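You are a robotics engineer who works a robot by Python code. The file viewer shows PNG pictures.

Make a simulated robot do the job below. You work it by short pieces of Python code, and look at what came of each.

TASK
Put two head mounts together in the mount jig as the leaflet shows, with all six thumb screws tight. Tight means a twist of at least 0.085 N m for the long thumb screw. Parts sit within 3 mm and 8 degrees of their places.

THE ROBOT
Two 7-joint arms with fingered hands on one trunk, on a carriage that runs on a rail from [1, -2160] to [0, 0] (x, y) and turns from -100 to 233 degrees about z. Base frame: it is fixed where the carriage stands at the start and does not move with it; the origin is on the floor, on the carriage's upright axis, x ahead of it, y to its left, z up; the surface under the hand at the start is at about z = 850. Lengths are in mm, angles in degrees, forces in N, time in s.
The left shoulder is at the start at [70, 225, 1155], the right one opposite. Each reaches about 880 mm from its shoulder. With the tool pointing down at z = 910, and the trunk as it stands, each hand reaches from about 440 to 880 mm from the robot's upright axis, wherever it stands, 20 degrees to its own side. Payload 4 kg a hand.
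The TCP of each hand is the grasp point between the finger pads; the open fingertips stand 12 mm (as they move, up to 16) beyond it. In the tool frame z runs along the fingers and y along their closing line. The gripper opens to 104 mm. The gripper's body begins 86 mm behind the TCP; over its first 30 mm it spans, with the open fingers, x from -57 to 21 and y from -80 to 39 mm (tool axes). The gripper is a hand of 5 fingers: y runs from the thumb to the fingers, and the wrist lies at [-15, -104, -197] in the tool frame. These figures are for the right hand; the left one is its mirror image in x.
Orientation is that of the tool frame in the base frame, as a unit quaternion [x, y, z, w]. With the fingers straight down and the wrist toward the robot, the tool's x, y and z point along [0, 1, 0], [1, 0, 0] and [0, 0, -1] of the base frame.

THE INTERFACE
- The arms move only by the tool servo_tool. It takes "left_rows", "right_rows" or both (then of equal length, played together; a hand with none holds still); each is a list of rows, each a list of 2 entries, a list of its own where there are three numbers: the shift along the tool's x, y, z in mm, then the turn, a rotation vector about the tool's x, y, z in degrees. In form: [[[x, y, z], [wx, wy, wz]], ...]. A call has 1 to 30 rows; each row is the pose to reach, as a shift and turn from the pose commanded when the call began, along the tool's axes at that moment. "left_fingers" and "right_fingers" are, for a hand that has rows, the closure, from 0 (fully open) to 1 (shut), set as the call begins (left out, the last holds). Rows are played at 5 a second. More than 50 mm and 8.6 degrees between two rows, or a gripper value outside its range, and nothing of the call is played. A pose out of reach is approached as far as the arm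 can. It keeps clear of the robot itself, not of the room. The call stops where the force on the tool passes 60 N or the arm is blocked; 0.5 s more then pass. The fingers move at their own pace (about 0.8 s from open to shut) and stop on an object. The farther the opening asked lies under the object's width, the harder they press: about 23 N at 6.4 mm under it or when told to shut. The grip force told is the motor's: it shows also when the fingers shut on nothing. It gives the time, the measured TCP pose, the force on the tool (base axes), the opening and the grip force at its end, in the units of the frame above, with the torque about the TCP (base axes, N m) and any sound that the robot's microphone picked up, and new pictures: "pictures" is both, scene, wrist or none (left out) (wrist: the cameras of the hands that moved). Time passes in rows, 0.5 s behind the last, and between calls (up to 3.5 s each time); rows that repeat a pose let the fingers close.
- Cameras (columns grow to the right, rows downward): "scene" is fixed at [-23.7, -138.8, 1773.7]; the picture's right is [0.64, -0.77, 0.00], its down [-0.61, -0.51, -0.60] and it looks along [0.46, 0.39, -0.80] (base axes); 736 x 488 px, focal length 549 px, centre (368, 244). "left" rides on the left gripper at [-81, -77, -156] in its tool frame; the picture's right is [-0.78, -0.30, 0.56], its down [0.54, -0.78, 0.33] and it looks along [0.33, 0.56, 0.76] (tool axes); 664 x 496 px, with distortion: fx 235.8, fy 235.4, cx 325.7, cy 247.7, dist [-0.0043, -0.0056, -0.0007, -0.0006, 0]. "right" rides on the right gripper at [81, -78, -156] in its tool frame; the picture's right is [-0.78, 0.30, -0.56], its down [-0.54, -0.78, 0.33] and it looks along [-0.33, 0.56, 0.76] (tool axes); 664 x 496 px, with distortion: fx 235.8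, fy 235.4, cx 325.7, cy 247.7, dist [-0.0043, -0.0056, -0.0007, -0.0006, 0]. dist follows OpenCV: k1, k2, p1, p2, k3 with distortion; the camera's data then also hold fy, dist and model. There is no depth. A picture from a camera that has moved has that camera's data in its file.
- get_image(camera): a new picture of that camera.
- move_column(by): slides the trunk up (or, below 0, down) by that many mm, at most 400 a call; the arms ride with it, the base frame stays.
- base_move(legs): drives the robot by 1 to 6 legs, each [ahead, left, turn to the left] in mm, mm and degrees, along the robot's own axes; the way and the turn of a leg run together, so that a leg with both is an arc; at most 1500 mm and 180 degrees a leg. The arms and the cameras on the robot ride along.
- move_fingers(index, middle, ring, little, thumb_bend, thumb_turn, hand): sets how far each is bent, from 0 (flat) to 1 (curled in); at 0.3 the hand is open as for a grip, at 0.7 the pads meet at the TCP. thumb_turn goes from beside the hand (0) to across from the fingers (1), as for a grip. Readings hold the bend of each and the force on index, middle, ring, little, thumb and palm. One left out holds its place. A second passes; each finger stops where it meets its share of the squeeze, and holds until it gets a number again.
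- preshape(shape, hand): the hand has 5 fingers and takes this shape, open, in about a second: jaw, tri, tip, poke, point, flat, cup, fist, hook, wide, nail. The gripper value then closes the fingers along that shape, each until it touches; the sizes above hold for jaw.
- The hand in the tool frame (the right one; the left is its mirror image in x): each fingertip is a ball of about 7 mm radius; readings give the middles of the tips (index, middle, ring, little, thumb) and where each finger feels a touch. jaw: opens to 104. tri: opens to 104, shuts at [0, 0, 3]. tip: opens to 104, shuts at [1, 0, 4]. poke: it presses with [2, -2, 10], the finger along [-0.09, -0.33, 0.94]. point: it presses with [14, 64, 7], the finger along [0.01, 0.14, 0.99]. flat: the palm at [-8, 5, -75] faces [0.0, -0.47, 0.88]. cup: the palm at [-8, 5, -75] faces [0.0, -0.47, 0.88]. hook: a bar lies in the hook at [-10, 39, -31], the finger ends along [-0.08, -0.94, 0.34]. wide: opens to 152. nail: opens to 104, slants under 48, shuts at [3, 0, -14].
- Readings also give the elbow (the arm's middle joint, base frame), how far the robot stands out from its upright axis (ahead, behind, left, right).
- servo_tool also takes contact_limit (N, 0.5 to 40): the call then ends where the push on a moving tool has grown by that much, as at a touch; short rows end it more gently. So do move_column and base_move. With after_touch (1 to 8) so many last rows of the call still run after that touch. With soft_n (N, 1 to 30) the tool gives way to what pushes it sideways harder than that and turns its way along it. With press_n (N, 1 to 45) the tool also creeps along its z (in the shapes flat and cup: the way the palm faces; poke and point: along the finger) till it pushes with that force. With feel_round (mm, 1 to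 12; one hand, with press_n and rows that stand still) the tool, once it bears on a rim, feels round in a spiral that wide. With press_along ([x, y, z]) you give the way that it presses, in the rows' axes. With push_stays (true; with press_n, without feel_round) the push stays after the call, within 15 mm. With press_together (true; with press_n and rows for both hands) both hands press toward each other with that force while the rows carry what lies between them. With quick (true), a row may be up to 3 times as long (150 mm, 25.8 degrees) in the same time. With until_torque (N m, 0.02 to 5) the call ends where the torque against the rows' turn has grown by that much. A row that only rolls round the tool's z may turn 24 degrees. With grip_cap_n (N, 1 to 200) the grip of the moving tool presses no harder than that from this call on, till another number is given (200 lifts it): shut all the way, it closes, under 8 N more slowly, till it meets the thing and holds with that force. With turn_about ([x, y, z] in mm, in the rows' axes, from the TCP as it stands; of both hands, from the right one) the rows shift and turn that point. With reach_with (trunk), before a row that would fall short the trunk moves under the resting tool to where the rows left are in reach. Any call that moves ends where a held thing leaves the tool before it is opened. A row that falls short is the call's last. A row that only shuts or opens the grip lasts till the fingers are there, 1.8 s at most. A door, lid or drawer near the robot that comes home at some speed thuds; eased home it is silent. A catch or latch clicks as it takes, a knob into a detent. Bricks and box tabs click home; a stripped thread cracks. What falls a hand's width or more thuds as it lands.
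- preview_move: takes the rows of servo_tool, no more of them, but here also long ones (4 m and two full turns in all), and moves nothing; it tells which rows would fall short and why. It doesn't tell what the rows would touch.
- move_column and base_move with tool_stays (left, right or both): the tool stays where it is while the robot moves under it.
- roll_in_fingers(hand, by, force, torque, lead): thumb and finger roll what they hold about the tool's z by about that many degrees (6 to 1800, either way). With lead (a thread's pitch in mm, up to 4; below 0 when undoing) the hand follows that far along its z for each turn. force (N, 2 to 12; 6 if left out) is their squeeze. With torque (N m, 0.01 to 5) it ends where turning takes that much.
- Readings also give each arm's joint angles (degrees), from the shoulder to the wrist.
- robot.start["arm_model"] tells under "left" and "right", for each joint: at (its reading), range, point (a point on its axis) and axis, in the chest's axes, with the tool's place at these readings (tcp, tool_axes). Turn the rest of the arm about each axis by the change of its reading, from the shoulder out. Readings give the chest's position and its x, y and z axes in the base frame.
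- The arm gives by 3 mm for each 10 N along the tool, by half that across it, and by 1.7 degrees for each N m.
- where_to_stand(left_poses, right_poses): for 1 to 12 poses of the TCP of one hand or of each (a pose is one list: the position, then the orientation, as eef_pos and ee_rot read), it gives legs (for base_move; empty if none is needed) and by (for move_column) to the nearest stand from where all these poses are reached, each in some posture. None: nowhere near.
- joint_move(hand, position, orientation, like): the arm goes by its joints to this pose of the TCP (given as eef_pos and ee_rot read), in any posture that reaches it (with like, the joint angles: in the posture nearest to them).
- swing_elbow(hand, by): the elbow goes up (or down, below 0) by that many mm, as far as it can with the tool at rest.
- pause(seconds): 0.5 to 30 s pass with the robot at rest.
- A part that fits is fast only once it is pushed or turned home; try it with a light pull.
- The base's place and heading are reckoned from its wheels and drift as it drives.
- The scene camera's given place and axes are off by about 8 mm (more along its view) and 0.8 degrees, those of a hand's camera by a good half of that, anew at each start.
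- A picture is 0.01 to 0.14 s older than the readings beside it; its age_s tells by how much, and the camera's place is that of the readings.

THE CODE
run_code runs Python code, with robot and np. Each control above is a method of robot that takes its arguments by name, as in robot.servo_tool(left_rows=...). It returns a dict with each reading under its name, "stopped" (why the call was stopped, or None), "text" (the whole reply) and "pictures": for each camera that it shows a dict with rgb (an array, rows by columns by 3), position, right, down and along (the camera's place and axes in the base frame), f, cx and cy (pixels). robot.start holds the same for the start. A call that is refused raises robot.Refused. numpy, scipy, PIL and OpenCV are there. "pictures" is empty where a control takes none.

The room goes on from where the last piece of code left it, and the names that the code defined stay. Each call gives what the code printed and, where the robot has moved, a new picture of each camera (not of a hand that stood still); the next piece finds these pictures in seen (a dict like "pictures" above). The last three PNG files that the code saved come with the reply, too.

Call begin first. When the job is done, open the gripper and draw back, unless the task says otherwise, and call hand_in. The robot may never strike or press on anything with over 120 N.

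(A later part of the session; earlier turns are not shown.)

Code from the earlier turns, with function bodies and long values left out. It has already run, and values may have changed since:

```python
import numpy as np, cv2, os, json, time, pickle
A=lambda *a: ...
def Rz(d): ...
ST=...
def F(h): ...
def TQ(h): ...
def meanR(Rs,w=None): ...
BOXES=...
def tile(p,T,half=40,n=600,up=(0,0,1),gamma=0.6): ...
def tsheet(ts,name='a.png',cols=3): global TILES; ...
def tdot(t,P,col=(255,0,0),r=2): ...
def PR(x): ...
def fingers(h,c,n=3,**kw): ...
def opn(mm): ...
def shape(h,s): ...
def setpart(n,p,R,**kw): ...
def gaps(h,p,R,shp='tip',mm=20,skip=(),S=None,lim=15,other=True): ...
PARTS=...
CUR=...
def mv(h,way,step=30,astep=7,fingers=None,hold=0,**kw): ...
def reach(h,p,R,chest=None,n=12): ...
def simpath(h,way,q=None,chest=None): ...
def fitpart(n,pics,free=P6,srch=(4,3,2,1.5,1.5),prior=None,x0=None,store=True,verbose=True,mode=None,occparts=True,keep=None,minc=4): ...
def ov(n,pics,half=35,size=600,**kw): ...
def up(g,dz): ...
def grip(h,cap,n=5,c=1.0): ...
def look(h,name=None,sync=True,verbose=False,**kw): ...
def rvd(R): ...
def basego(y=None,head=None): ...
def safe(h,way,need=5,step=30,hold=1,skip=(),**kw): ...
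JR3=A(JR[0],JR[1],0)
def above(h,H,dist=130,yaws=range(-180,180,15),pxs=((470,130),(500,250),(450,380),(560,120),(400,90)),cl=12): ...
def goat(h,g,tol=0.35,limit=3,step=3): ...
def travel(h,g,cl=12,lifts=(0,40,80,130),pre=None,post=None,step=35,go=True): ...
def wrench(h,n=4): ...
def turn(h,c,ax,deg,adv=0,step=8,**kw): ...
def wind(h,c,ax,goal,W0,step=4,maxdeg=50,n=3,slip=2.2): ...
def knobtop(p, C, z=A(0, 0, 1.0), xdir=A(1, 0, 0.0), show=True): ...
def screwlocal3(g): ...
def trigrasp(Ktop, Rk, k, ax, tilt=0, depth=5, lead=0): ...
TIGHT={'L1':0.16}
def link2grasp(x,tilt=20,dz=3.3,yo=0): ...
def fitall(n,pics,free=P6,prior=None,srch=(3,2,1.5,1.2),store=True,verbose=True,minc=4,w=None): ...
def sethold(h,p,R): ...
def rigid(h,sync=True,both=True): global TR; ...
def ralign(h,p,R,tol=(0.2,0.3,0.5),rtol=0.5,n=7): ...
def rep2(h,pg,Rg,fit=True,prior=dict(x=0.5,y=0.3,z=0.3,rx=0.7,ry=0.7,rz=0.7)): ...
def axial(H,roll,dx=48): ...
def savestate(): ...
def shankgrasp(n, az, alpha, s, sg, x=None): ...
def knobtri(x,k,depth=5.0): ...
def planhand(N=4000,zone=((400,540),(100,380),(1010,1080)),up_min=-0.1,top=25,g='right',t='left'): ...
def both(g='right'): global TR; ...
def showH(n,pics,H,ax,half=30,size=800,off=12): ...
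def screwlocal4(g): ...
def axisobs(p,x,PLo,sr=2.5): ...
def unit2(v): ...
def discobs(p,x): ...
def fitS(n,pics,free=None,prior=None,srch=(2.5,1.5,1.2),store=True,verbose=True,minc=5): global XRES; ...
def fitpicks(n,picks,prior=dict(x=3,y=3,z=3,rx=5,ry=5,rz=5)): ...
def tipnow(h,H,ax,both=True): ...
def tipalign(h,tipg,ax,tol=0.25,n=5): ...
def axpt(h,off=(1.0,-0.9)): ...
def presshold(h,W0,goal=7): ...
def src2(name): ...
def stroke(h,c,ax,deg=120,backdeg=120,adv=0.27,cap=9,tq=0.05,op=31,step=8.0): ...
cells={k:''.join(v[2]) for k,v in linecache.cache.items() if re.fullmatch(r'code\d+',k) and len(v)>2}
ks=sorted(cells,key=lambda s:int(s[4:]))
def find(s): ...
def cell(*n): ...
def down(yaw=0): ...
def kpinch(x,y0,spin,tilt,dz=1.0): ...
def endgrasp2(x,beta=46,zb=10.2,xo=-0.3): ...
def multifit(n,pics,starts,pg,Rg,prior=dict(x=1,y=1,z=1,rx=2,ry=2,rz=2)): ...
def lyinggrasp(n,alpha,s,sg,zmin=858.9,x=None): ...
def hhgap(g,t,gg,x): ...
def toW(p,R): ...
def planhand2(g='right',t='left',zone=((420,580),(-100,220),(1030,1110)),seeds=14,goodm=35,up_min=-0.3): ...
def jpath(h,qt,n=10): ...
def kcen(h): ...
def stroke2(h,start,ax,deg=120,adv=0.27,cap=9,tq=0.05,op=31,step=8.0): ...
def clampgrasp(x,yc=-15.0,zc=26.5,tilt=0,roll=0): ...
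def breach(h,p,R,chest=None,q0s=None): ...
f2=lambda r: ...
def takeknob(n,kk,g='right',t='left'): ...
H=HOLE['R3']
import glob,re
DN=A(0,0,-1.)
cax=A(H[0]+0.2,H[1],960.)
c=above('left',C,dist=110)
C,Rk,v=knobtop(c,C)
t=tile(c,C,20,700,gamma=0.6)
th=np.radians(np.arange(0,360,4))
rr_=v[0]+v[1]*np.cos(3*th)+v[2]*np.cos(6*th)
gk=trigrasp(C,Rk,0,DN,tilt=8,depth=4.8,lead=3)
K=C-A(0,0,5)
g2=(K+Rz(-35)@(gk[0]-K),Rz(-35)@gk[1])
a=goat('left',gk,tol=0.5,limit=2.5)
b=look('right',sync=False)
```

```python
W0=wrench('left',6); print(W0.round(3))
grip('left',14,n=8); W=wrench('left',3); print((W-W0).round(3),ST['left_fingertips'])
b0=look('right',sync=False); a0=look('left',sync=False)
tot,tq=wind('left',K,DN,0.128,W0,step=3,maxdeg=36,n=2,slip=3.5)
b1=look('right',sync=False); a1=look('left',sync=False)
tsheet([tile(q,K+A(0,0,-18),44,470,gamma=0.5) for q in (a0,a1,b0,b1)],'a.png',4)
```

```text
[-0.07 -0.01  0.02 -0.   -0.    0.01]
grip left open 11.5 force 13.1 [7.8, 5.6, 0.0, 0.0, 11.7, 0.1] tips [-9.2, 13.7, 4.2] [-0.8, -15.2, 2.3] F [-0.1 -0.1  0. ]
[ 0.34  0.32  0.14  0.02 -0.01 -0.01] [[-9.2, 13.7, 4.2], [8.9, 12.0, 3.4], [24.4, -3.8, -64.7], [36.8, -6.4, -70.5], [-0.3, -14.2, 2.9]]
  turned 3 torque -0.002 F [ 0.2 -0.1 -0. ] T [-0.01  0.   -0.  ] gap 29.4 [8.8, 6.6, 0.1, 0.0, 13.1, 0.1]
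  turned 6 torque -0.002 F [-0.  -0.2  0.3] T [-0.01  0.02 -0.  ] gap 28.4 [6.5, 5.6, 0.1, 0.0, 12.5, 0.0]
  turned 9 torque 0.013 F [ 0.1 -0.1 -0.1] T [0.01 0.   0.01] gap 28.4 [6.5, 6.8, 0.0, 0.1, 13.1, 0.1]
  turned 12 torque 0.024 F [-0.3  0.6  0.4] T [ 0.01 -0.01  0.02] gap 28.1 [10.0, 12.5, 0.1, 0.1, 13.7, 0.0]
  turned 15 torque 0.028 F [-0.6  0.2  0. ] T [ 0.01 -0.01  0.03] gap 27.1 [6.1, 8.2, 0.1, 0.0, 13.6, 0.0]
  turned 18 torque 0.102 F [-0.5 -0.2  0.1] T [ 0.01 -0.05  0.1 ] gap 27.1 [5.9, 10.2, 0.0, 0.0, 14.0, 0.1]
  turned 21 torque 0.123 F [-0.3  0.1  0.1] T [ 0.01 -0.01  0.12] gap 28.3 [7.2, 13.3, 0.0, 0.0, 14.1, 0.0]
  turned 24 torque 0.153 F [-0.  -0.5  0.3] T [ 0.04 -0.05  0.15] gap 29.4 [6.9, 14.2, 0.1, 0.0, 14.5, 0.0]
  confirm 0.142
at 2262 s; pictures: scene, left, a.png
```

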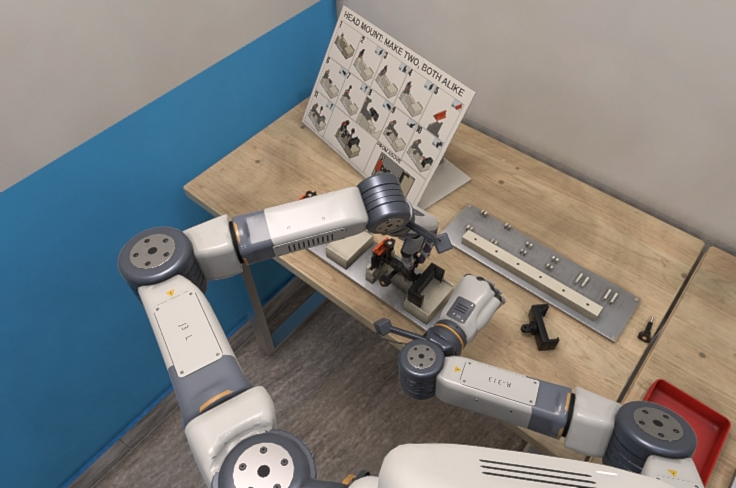

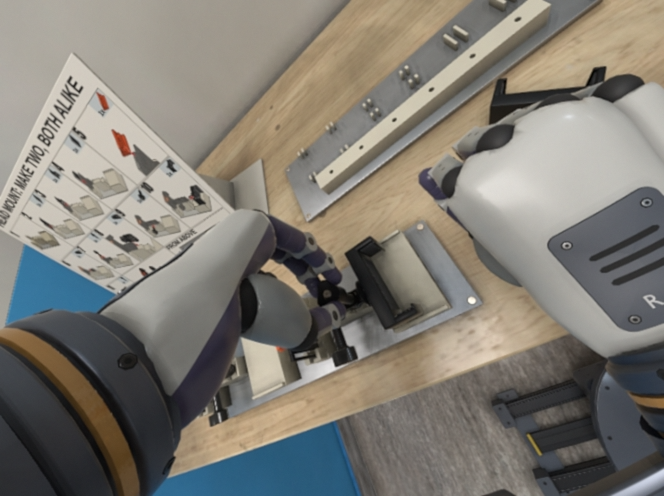

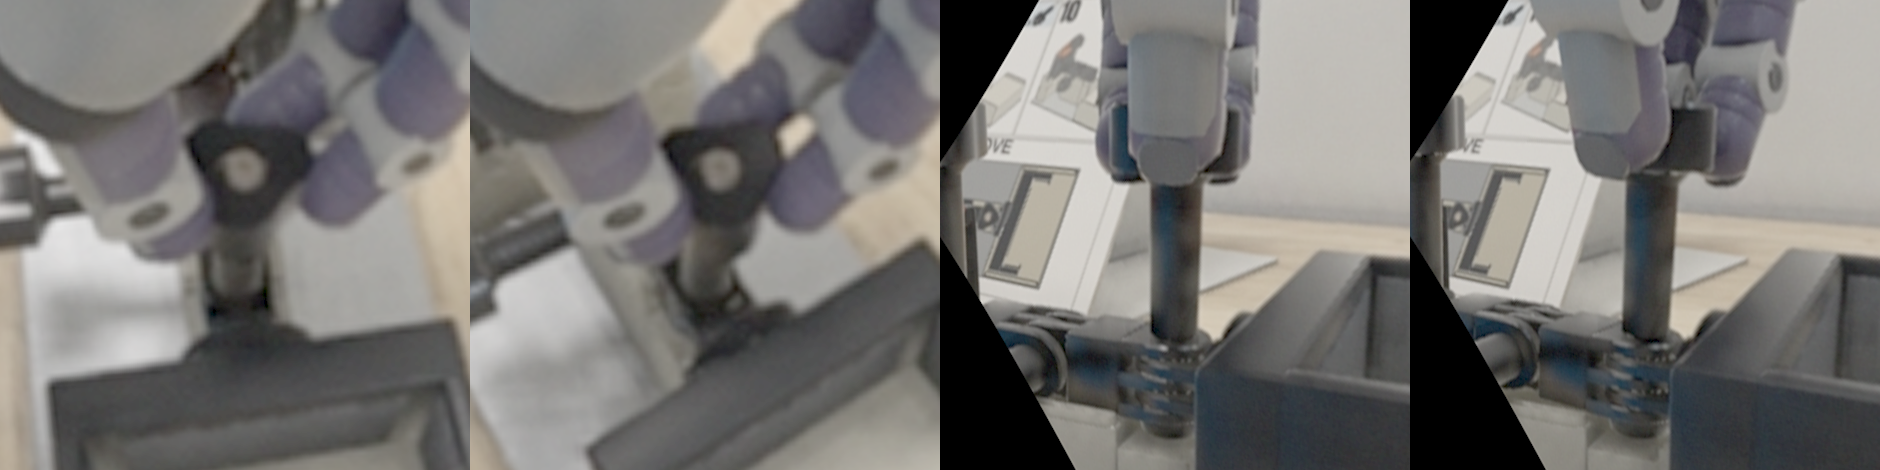

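```python
turn('left',K,DN,-6,hold=1); print((wrench('left',2)-W0).round(3))
fingers('left',opn(21),2); fingers('left',opn(29),3); print(F('left'),ST['left_finger forces'])
mv('left',up(CUR['left'],35),step=10,hold=1)
TIGHT['R3']=0.14
c=above('left',C+A(0,15,0),dist=120)
C2,Rk2,v=knobtop(c,C); setpart('screw5',C2-A(0,0,43.2),Rk2)
b=look('right',sync=False)
fitpart('clamp2',[c,b],free=['x','y','rz'],prior=dict(x=1,y=1,rz=2)); print(PR(PARTS['clamp2'])[0]-JR3,rvd(PR(PARTS['clamp2'])[1]))
tsheet([tile(c,JR3+A(0,-50,930),80,900,gamma=0.6),tile(b,JR3+A(0,-50,920),70,900,gamma=0.6)],'a.png',2)
savestate(); print(TIGHT)
```

```text
[-0.28 -0.13  0.07  0.03 -0.01  0.12]
[0.2 0.6 0.7] [0.0, 0.0, 0.0, 0.1, 0.1, 0.0]
 above: ang 13 cam-H [  1.65  -3.5  120.68] clear 13
 knob centre [485.09 180.85 963.  ] lobe 13.7 a [10.77  1.72 -0.  ] rms 0.12
clamp2 p [485.34 161.26 892.5 ] d [ 0.63 -1.65  0.  ] rot [0.   0.   0.22] sd [0.04 0.02 0.03] n 419 med 0.28
[  0.33 -94.05 892.5 ] [ 0.    0.   -0.18]
{'L1': 0.16, 'L2': 0.14, 'R1': 0.14, 'R2': 0.15, 'R3': 0.14}
at 2270 s; pictures: scene, left, a.png
```

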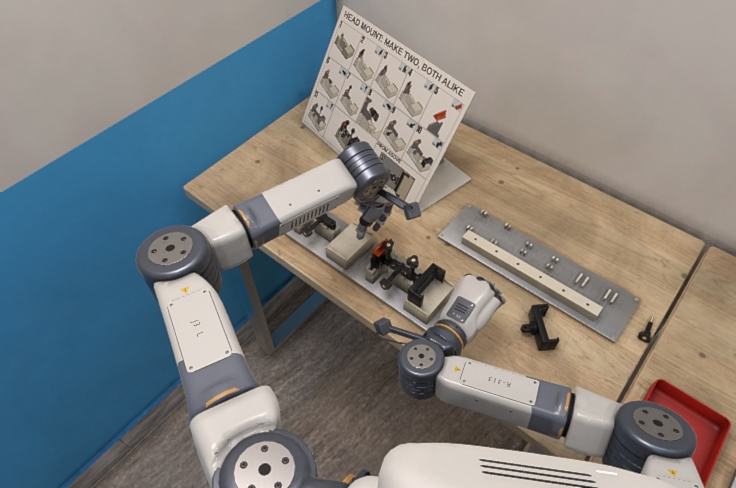

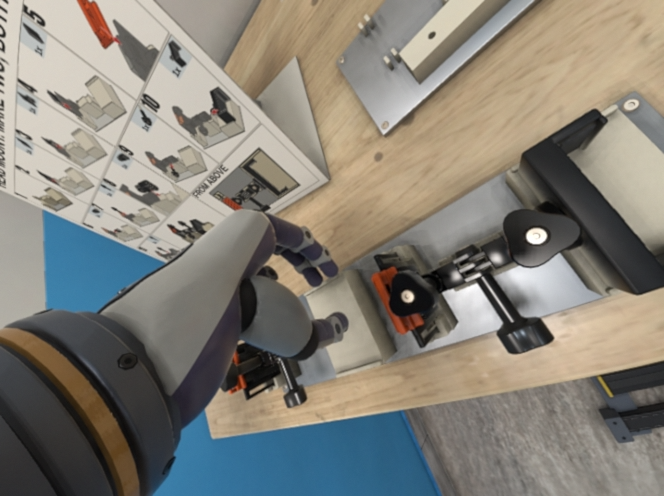

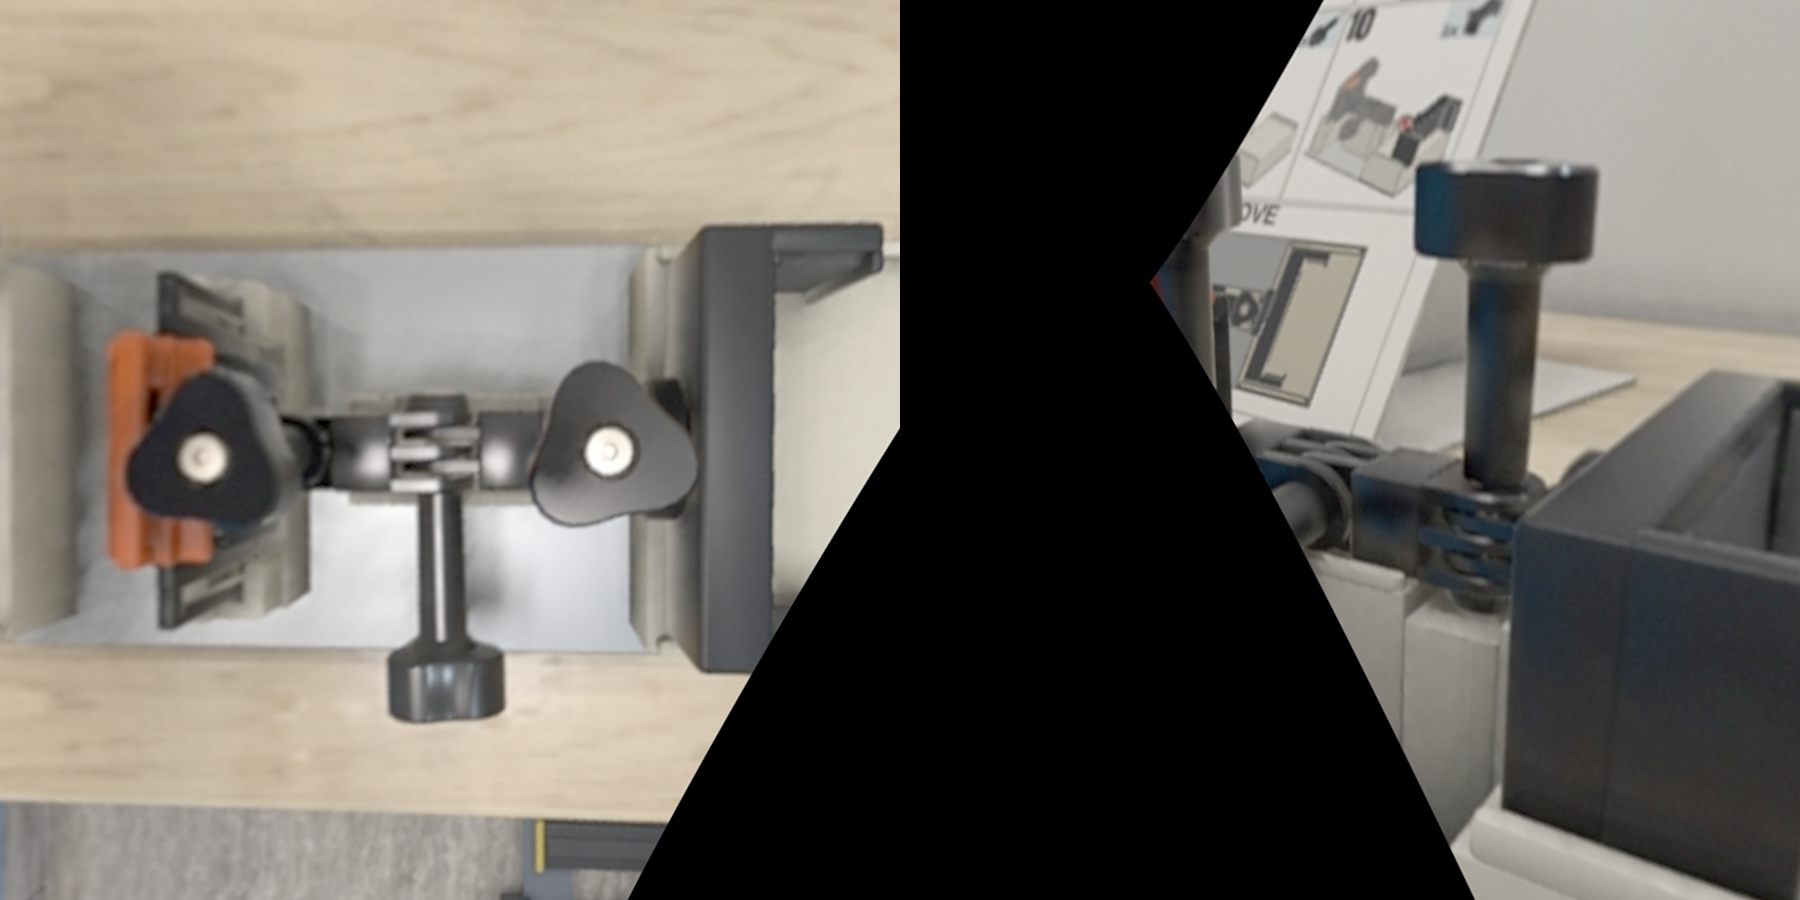

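```python
print(find('clampgrasp('))
import os
print(sorted(int(re.findall(r'\d+',k)[0]) for k in os.listdir('/workdir/runs/start0') if k.startswith('code'))[-3:] if any(k.startswith('code') for k in os.listdir('/workdir/runs/start0')) else '')
for n in range(212,226):
    try: cell(n)
    except Exception as e: print(n,e); break
```

```text
[]
None

####  212
-
####  213
-
####  214
-
####  215
-
####  216
-
####  217
-
####  218
-
####  219
-
####  220
-
####  221
-
####  222
-
####  223
-
####  224
-
####  225
-
at 2270 s; pictures: none, as the robot has not moved
```

```python
import types
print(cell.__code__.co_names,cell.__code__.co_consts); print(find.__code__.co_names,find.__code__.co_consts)
for n in (197,198,199,200,201): cell(n)
```

```text
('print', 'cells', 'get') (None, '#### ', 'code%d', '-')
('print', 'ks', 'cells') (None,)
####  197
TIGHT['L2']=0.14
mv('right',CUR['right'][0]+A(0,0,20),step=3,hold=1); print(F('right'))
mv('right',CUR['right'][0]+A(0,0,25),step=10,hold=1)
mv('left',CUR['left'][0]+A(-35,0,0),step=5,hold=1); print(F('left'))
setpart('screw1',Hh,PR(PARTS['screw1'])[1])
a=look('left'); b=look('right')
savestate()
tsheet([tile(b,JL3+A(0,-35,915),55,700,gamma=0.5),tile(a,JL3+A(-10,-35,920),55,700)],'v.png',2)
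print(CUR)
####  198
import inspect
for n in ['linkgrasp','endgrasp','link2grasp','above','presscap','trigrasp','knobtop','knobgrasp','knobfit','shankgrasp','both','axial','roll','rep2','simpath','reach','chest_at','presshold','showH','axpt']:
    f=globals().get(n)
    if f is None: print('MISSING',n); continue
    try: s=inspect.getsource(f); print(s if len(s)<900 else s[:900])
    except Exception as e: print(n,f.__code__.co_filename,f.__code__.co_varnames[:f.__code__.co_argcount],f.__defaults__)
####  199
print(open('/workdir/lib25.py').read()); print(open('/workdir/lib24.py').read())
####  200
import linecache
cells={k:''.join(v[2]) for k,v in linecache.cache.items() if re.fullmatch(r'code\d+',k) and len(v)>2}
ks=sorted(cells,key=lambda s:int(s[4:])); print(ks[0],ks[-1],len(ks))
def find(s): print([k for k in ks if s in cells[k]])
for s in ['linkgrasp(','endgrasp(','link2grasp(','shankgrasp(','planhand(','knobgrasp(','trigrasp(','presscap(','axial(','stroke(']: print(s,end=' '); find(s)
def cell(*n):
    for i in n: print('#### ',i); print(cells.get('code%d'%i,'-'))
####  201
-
at 2270 s; pictures: none, as the robot has not moved
```

```python
import linecache
def recell():
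    global cells,ks
    cells.update({k:''.join(v[2]) for k,v in linecache.cache.items() if re.fullmatch(r'code\d+',k) and len(v)>2}); ks=sorted(cells,key=lambda s:int(s[4:]))
recell(); print(ks[-1]); find('clampgrasp('); find('lyinggrasp('); find('planhand2(')
```

```text
code320
['code278', 'code279', 'code280', 'code281', 'code283', 'code318', 'code320']
['code250', 'code251', 'code252', 'code289', 'code291', 'code292', 'code320']
['code256', 'code257', 'code292', 'code320']
at 2270 s; pictures: none, as the robot has not moved
```

```python
cell(*range(278,289))
```

```text
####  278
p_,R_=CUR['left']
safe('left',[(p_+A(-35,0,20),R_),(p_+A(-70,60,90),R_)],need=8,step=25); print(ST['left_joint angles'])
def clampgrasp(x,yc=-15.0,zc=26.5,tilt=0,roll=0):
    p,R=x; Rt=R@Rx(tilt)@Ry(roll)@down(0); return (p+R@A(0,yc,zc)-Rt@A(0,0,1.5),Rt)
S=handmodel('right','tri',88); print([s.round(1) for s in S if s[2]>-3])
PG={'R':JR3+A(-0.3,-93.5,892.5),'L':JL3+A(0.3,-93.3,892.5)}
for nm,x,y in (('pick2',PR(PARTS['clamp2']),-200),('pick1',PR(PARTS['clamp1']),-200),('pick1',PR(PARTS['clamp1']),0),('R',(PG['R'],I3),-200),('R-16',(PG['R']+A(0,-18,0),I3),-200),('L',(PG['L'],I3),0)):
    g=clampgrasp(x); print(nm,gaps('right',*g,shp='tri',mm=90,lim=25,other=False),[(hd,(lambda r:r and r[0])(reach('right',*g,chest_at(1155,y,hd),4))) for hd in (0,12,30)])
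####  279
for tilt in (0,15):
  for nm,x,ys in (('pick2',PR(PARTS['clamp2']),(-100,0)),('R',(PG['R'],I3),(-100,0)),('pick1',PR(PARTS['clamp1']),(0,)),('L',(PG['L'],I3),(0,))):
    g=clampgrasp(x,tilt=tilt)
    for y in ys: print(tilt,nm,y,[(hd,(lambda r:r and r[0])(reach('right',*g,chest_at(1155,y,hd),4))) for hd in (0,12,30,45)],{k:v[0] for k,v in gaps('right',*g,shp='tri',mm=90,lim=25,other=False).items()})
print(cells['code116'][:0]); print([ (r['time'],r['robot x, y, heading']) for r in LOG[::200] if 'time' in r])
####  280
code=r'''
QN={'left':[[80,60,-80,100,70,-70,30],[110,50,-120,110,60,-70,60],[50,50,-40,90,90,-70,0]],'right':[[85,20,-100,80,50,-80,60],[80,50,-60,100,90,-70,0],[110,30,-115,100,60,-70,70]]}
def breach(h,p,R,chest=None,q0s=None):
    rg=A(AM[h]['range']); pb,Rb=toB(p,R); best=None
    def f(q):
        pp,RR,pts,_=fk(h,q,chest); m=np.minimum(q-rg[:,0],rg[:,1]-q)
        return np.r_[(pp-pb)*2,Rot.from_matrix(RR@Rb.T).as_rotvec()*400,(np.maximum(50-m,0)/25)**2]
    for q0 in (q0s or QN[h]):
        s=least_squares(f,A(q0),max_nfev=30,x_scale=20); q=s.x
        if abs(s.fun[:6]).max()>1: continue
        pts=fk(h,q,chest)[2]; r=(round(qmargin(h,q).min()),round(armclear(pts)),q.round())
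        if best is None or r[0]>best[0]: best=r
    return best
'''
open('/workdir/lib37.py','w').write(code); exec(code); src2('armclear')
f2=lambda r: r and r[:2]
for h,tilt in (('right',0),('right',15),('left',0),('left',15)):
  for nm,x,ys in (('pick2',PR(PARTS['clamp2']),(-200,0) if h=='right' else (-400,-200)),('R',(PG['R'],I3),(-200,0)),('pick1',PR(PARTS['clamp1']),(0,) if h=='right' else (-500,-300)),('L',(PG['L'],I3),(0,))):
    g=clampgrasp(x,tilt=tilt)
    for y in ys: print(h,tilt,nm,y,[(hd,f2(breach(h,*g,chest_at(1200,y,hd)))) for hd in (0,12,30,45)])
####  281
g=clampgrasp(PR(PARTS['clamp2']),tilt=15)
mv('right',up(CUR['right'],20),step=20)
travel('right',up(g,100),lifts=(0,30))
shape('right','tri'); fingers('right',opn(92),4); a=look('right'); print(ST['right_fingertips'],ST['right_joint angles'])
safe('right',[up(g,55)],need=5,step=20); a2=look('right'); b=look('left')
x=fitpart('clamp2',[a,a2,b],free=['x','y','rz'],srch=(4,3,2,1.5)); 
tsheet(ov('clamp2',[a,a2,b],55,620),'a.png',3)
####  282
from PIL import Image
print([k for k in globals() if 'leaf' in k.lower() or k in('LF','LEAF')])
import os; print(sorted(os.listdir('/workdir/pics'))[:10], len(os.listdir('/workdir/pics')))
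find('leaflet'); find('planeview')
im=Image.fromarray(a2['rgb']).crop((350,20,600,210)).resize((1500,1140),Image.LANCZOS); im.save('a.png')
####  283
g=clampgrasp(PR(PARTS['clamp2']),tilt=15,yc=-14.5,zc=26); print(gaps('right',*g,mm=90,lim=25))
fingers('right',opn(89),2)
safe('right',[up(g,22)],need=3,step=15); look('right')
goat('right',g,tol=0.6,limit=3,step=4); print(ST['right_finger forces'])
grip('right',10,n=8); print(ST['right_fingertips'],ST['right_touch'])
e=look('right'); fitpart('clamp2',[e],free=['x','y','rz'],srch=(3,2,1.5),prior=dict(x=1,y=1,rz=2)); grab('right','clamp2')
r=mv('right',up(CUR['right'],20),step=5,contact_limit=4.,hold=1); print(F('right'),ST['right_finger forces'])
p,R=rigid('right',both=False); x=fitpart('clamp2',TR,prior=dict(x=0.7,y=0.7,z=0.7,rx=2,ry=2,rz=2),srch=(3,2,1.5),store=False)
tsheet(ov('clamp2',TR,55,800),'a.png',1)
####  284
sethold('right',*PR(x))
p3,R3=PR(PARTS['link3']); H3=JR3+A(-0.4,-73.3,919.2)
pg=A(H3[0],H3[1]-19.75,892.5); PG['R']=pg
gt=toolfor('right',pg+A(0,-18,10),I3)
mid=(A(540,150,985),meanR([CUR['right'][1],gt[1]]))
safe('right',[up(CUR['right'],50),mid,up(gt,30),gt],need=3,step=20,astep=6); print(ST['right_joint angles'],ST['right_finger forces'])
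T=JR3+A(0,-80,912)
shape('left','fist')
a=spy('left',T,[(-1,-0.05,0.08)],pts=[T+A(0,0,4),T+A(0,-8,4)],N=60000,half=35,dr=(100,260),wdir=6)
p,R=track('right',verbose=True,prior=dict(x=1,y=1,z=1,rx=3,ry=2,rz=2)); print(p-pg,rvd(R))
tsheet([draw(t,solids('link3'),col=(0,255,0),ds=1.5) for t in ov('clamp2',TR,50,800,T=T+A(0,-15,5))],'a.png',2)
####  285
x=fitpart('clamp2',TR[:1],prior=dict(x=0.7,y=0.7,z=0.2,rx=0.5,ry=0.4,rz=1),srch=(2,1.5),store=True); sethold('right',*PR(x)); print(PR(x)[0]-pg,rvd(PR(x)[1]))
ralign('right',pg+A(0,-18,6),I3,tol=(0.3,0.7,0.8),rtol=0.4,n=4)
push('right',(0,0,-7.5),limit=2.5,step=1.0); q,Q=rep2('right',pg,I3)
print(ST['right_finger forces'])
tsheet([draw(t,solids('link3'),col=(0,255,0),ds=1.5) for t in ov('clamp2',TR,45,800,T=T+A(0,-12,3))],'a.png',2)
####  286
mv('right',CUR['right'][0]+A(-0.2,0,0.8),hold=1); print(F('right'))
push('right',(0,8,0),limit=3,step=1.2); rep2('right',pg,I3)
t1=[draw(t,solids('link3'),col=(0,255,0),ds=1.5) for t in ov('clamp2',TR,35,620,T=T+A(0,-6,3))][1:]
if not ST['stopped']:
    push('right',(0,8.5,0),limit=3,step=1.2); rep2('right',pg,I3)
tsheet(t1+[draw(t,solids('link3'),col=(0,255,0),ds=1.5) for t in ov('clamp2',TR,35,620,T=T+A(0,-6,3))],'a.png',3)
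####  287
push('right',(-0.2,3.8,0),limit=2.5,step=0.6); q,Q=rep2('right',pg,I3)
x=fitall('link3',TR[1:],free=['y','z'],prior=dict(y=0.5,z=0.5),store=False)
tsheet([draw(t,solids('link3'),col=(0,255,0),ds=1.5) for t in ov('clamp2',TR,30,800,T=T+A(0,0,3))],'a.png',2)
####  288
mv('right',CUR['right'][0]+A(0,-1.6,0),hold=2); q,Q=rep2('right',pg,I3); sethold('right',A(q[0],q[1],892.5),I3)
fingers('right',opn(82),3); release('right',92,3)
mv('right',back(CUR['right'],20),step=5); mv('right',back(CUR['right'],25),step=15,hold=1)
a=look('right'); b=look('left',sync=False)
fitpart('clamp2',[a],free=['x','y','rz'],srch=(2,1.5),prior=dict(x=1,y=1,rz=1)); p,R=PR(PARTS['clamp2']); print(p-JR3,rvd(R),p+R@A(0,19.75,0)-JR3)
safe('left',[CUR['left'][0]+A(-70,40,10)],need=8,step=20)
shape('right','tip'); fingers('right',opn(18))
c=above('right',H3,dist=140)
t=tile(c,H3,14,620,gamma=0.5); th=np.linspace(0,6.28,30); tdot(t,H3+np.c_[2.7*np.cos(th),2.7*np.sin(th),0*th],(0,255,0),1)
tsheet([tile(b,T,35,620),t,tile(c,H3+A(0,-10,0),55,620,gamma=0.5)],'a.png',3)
at 2270 s; pictures: none, as the robot has not moved
```

```python
cell(*range(289,302))
```

```text
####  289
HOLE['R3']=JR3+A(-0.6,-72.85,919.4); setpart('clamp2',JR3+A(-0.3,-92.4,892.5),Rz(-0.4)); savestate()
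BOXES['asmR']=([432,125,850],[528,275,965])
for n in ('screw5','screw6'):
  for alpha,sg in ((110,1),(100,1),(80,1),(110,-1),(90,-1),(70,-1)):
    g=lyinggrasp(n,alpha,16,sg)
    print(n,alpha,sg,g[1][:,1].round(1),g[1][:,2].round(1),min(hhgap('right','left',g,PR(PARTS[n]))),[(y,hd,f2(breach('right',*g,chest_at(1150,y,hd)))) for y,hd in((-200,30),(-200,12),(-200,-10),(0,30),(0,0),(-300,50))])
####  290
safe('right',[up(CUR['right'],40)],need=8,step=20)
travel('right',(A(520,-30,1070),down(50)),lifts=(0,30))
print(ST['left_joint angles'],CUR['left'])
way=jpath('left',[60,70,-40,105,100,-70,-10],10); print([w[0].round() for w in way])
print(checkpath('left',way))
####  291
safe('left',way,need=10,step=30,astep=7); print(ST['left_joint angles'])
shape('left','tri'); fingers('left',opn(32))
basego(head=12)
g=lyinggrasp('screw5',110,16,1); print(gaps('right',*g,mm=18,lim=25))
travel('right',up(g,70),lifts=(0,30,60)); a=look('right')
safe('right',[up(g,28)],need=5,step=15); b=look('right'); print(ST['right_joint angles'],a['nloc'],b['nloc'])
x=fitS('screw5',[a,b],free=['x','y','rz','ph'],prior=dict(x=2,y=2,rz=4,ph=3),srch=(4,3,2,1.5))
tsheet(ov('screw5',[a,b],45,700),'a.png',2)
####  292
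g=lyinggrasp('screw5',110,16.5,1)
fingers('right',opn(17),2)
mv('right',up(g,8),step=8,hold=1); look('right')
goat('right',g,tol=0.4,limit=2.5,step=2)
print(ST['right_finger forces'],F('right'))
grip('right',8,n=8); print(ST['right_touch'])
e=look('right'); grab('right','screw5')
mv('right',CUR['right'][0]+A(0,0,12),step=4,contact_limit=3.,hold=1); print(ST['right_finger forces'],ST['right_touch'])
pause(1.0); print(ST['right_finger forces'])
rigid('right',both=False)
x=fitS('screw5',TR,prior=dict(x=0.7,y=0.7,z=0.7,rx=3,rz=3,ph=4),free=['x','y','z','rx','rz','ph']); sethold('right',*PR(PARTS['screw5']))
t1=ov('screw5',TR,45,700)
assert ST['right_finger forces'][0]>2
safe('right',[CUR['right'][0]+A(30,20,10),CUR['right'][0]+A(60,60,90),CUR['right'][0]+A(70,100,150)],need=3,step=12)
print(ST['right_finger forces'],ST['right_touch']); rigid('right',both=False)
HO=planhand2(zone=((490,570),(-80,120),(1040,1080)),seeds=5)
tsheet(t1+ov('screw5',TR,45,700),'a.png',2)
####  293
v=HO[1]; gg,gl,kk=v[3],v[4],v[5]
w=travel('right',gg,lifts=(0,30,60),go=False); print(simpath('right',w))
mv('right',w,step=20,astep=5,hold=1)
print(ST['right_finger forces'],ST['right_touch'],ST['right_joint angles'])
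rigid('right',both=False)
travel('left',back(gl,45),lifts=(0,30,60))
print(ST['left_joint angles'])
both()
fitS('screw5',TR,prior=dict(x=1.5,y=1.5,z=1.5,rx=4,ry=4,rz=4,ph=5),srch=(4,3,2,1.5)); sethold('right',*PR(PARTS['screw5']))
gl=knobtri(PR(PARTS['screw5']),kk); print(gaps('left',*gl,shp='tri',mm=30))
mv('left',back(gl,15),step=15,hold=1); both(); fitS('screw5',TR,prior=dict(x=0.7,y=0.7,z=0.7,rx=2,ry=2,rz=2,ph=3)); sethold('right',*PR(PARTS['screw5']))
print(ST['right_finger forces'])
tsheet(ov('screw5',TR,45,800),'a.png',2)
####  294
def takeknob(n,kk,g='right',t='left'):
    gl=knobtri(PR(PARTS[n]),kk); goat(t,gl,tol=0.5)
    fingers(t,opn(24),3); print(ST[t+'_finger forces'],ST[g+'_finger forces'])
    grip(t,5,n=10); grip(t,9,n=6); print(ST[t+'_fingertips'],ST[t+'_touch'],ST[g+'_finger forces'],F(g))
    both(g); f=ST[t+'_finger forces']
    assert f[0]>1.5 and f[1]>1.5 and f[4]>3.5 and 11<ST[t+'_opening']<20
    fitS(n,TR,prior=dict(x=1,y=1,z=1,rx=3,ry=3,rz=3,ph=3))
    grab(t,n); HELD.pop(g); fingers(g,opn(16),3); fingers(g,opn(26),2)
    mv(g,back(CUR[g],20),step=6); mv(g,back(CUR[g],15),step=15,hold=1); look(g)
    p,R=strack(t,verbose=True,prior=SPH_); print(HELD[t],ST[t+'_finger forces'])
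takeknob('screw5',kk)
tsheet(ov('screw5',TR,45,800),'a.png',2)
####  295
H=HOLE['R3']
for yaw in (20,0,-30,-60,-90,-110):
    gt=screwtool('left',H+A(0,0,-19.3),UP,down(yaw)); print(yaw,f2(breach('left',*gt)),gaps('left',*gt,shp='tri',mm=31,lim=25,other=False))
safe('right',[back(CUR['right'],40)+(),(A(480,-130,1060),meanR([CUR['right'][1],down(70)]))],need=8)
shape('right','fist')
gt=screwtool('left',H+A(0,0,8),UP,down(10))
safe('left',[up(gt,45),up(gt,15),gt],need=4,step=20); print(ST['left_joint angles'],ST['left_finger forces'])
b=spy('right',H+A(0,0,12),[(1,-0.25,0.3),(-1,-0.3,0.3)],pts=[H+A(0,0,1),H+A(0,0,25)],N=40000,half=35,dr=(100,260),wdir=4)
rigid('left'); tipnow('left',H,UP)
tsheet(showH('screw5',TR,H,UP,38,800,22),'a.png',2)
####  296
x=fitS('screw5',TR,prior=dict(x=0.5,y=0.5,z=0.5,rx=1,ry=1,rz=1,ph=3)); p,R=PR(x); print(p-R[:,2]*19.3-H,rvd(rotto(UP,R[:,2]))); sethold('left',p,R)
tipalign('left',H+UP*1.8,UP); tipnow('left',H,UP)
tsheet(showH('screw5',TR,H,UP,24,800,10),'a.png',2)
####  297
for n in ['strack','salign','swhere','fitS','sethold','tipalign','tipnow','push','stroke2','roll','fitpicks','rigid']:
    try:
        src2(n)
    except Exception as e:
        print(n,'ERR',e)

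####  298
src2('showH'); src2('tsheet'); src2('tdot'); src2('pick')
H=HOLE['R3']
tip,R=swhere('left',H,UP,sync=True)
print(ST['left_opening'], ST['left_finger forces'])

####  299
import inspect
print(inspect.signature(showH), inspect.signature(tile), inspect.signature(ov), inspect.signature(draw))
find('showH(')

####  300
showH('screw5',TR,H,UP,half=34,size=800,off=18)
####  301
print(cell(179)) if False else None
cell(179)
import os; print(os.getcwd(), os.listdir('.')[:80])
at 2270 s; pictures: none, as the robot has not moved
```

```python
for n in ['basego','travel','safe','spy','armclear','checkpath']: src2(n)
find('def basego'); find('def spy'); 
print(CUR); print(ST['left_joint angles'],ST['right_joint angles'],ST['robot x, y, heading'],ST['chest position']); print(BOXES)
```

```text
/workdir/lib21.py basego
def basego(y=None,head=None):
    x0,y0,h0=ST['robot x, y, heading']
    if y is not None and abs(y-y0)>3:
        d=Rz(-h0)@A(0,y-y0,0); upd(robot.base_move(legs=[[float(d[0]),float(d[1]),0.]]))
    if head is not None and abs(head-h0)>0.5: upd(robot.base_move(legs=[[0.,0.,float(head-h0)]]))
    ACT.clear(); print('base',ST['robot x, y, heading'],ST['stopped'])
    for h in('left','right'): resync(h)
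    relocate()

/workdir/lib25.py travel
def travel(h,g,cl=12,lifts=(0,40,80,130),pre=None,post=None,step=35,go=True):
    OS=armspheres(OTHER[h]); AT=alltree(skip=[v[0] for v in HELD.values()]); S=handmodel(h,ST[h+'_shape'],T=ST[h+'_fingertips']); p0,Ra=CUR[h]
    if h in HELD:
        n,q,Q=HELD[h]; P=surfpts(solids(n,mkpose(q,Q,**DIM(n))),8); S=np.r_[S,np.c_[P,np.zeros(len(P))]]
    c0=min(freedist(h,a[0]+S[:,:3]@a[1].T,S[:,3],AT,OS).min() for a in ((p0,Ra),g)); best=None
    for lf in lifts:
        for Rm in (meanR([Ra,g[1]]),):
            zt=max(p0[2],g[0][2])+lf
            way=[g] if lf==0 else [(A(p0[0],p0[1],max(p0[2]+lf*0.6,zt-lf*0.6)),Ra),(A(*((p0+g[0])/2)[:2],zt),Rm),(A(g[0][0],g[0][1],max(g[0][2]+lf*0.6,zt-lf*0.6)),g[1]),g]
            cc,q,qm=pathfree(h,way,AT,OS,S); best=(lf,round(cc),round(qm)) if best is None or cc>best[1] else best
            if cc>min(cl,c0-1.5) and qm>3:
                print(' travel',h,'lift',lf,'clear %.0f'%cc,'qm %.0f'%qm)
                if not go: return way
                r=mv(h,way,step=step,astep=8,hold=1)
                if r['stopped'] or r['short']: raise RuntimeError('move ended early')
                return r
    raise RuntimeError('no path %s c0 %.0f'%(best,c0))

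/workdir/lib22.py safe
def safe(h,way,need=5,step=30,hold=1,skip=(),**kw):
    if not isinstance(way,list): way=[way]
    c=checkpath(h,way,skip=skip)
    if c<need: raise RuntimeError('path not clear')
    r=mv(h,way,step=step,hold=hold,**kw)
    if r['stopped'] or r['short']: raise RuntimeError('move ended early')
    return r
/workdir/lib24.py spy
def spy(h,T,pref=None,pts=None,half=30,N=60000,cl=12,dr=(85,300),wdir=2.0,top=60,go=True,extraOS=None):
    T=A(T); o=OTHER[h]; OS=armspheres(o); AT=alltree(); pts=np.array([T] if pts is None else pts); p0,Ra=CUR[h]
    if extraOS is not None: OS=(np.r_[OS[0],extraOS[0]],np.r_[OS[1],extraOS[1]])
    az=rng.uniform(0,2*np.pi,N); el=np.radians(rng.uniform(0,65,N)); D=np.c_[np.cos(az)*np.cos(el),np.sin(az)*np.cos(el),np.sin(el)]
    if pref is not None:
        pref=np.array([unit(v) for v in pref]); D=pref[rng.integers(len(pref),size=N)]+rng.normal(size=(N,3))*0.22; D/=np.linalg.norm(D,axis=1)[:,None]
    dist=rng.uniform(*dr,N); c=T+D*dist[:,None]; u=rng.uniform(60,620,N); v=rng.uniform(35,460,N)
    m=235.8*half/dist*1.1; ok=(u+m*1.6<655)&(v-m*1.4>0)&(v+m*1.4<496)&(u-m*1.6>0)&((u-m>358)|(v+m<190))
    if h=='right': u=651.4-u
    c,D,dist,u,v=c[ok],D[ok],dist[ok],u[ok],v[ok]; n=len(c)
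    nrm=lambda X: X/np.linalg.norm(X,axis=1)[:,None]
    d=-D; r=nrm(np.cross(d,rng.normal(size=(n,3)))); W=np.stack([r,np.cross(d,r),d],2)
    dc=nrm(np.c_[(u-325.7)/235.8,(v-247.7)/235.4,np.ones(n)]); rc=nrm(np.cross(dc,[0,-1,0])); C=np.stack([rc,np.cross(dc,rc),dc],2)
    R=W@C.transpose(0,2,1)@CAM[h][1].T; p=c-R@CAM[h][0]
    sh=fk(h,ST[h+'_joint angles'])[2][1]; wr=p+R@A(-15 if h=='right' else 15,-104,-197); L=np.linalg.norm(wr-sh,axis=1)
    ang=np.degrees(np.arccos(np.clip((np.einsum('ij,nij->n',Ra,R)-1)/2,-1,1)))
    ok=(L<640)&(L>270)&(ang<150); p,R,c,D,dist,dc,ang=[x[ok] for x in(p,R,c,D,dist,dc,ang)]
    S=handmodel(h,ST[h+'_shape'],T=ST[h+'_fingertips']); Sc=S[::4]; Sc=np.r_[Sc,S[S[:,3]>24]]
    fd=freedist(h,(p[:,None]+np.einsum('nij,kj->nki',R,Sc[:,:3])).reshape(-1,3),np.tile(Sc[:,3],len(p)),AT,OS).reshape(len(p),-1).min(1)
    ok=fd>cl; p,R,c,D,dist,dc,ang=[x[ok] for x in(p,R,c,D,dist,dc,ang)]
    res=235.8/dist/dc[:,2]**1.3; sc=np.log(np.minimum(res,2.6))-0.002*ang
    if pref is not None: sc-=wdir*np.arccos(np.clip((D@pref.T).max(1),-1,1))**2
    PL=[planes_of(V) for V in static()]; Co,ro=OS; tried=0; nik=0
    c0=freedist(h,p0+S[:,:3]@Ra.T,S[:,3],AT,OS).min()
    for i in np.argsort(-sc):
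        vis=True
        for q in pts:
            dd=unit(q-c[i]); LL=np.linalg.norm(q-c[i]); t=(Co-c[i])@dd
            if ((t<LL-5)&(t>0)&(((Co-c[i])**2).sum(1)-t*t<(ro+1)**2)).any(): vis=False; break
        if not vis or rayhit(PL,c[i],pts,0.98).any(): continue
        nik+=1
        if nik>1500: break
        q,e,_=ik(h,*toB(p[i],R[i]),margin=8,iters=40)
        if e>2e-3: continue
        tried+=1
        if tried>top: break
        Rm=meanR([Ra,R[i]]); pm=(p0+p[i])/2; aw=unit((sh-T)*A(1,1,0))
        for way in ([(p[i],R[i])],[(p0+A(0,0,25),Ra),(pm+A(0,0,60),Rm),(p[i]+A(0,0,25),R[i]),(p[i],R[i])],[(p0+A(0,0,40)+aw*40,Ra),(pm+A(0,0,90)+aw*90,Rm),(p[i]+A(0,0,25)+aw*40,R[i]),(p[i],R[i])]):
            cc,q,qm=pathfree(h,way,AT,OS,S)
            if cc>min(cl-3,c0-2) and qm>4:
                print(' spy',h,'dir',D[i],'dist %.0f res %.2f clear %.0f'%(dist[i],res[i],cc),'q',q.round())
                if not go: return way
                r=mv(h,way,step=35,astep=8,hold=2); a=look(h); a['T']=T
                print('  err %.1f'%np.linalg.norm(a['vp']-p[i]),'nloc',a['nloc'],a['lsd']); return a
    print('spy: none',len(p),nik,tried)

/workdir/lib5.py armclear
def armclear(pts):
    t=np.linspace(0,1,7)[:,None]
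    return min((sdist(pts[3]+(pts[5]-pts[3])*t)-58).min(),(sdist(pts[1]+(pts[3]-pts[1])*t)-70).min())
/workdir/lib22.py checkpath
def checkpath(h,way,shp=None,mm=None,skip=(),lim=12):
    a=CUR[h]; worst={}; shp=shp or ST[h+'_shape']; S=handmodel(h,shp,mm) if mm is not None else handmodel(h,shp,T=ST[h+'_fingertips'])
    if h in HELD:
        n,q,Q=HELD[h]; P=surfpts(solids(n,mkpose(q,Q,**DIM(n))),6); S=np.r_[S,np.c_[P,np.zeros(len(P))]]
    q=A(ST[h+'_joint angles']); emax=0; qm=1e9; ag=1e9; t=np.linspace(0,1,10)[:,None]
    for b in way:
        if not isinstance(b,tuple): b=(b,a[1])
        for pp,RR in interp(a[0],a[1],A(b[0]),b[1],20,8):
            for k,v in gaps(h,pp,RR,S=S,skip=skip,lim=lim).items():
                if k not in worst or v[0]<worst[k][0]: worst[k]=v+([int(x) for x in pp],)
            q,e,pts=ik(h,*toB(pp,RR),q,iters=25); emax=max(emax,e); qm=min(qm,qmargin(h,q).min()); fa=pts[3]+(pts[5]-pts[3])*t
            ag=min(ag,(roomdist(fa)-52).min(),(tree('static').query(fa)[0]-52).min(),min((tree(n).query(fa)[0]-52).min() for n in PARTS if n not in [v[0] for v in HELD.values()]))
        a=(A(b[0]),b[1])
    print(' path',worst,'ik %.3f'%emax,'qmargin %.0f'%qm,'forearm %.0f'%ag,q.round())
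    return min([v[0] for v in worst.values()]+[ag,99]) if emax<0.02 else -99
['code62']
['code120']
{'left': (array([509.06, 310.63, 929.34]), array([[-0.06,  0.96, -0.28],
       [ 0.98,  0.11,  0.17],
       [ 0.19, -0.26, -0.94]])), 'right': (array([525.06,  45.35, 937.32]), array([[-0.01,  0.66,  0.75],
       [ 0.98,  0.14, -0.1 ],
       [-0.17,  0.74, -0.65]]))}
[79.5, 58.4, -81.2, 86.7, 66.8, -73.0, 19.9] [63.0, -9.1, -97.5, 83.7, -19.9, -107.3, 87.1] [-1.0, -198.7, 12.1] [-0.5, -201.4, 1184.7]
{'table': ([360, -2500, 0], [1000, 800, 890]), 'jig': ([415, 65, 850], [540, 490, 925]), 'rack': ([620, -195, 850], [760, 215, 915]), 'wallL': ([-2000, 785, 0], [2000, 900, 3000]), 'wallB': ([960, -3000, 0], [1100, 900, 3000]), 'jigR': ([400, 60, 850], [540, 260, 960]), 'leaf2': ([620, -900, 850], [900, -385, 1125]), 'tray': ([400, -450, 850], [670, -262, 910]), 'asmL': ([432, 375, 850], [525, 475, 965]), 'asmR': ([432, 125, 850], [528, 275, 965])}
at 2270 s; pictures: none, as the robot has not moved
```

```python
safe('left',[up(CUR['left'],60),(A(510,280,1080),down(-15))],need=8,step=25)
safe('right',[(CUR['right'][0]+A(-10,-30,40),CUR['right'][1]),(A(510,-70,1070),meanR([CUR['right'][1],down(50)])),(A(510,-70,1080),down(45))],need=8,step=25)
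print(ST['left_joint angles'],ST['right_joint angles'],ST['left_elbow'],ST['right_elbow'])
shape('right','tri'); fingers('right',opn(92),2)
```

```text
path {} ik 0.000 qmargin 35 forearm 155 [ 86.  66. -69.  90.  91. -71.  -4.]
 path {} ik 0.001 qmargin 3 forearm 73 [ 73.  17. -53. 107.  54. -97.  39.]
[84.5, 65.3, -66.4, 90.0, 89.8, -71.8, -3.2] [73.1, 17.6, -53.3, 107.0, 54.9, -96.4, 38.9] [110.6, 361.3, 1177.4] [443.1, -421.6, 1100.8]
at 2277 s; pictures: scene, right, left
```

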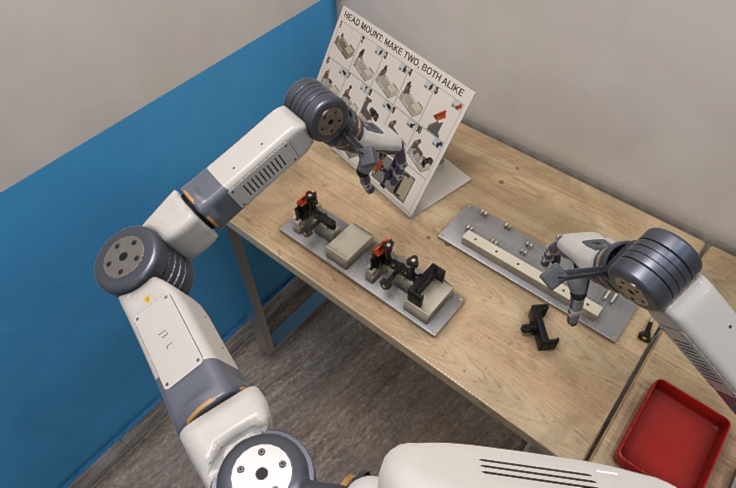

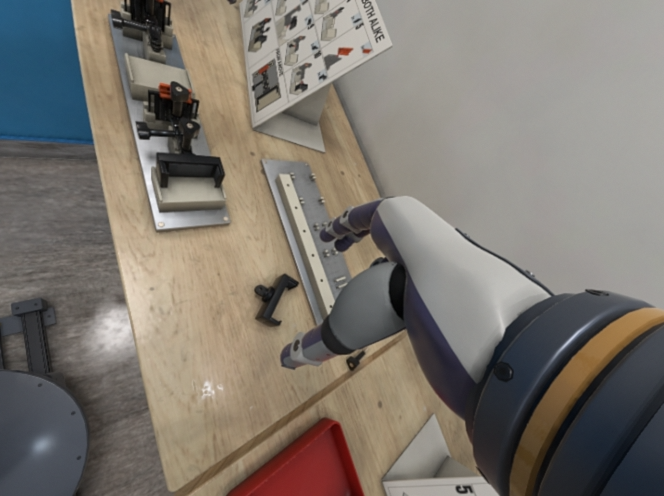

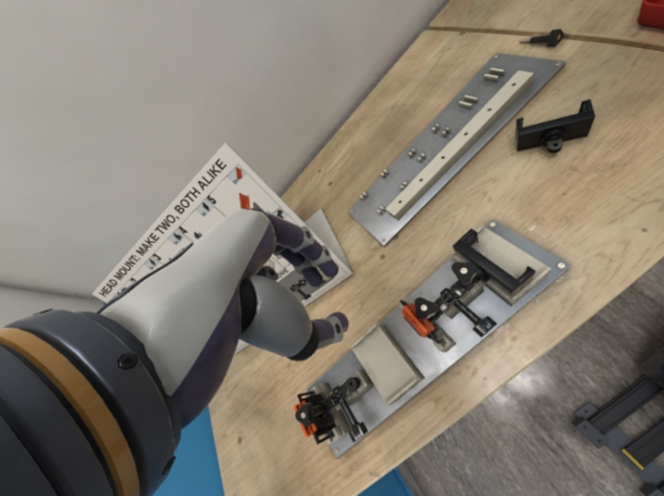

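```python
basego(y=0); basego(head=30)
print(CUR['left'][0],CUR['right'][0],ST['left_elbow'])
g=clampgrasp(PR(PARTS['clamp1']),tilt=15,yc=-14.5,zc=26)
print(f2(breach('right',*g)),gaps('right',*g,mm=90,lim=25))
w=travel('right',up(g,100),lifts=(0,30),go=False); print(simpath('right',w+[g]))
```

```text
base [1.4, -2.7, 12.2] None
left nloc (110, 668) off [ 0.2  -1.07  0.75] [ 0.01 -0.05  0.03]
right nloc (110, 545) off [ 0.46 -1.54 -0.04] [ 0.03  0.03 -0.02]
WOFF [ 0.43 -1.48  0.  ] yaw 0.02 [1.4, -2.7, 12.2]
base [-1.0, -8.2, 29.6] None
left nloc (110, 95) off [-1.59  0.32 -0.18] [-0.03 -0.08  0.03]
right nloc (55, 625) off [-0.06 -0.12  0.35] [-0.11  0.01  0.02]
WOFF [-0.03 -0.62  0.  ] yaw 0.10 [-1.0, -8.2, 29.6]
[ 341.88  608.29 1081.37] [ 446.55  275.85 1079.81] [-62.6, 568.7, 1176.6]
(29, 111) {'room': (16.4, [0, -53, 3]), 'static': (24.6, [0, 52, 4]), 'clamp1': (6.1, [0, 52, 4])}
 travel right lift 0 clear 49 qm 18
(np.float64(0.001), 19, array([ 10.,  82., -27., 115.,  79., -39.,  18.]), array([ 364., -441., 1133.]))
at 2281 s; pictures: scene, right, left
```

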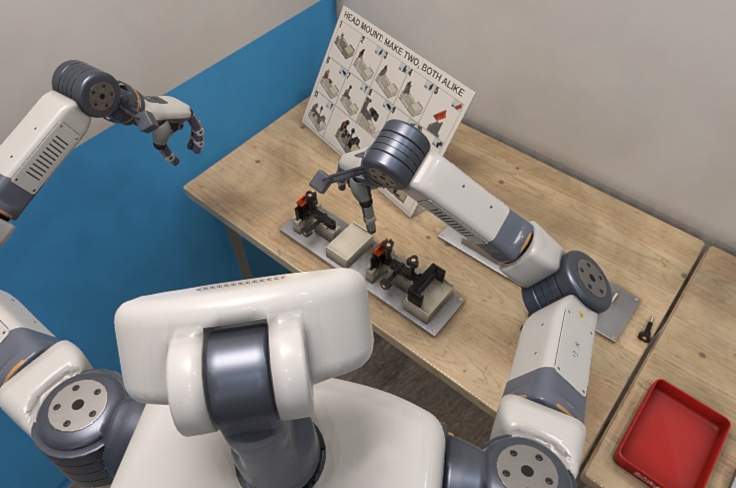

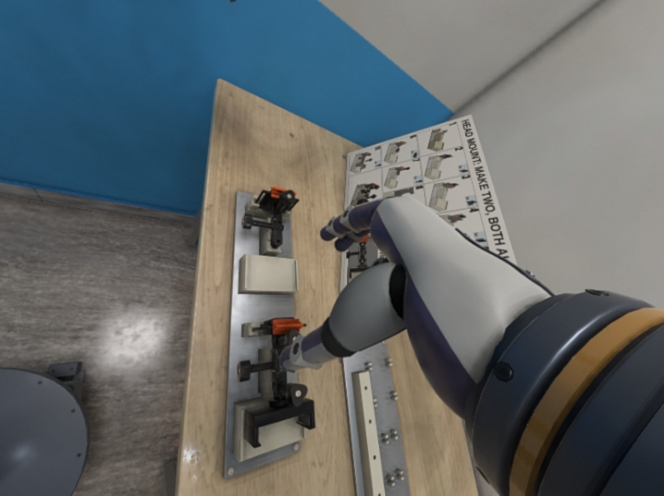

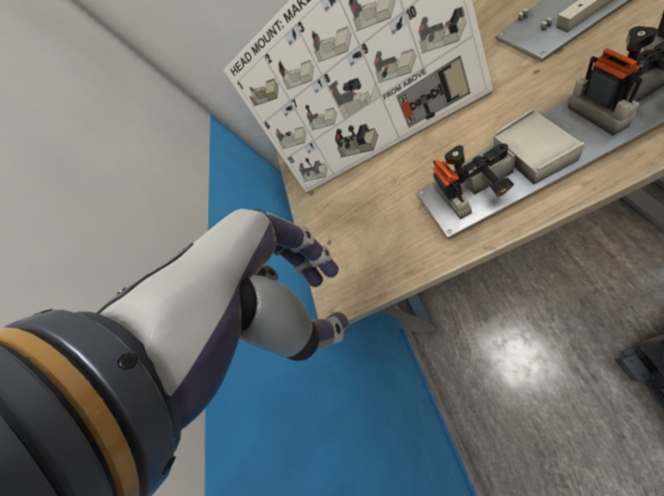

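```python
safe('right',[(A(540,20,1070),meanR([CUR['right'][1],g[1]])),up(g,100)],need=10,step=35)
a=look('right'); print(ST['right_fingertips'],ST['right_joint angles'],ST['right_elbow'])
safe('right',[up(g,55)],need=5,step=20); a2=look('right')
x=fitpart('clamp1',[a,a2],free=['x','y','rz'],srch=(4,3,2,1.5)); print(a['nloc'],a2['nloc'])
tsheet(ov('clamp1',[a,a2],55,800),'a.png',2)
```

```text
path {} ik 0.000 qmargin 18 forearm 116 [ 12.  89. -15. 119.  90. -49.  20.]
[[8.8, 52.6, 4.4], [-9.7, 53.2, 4.3], [-24.8, -7.2, -55.1], [-35.4, -8.0, -62.2], [-0.3, -53.5, 2.6]] [10.7, 89.1, -14.2, 119.3, 90.0, -47.8, 19.7] [359.3, -448.8, 1182.2]
 path {} ik 0.000 qmargin 25 forearm 129 [  8.  86. -17. 118.  85. -44.  19.]
clamp1 p [561.17 -51.53 850.  ] d [0.03 0.11 0.  ] rot [ 0.    0.   -0.01] sd [0.04 0.04 0.07] n 635 med 0.19
(110, 393) (110, 436)
at 2285 s; pictures: scene, right, a.png
```

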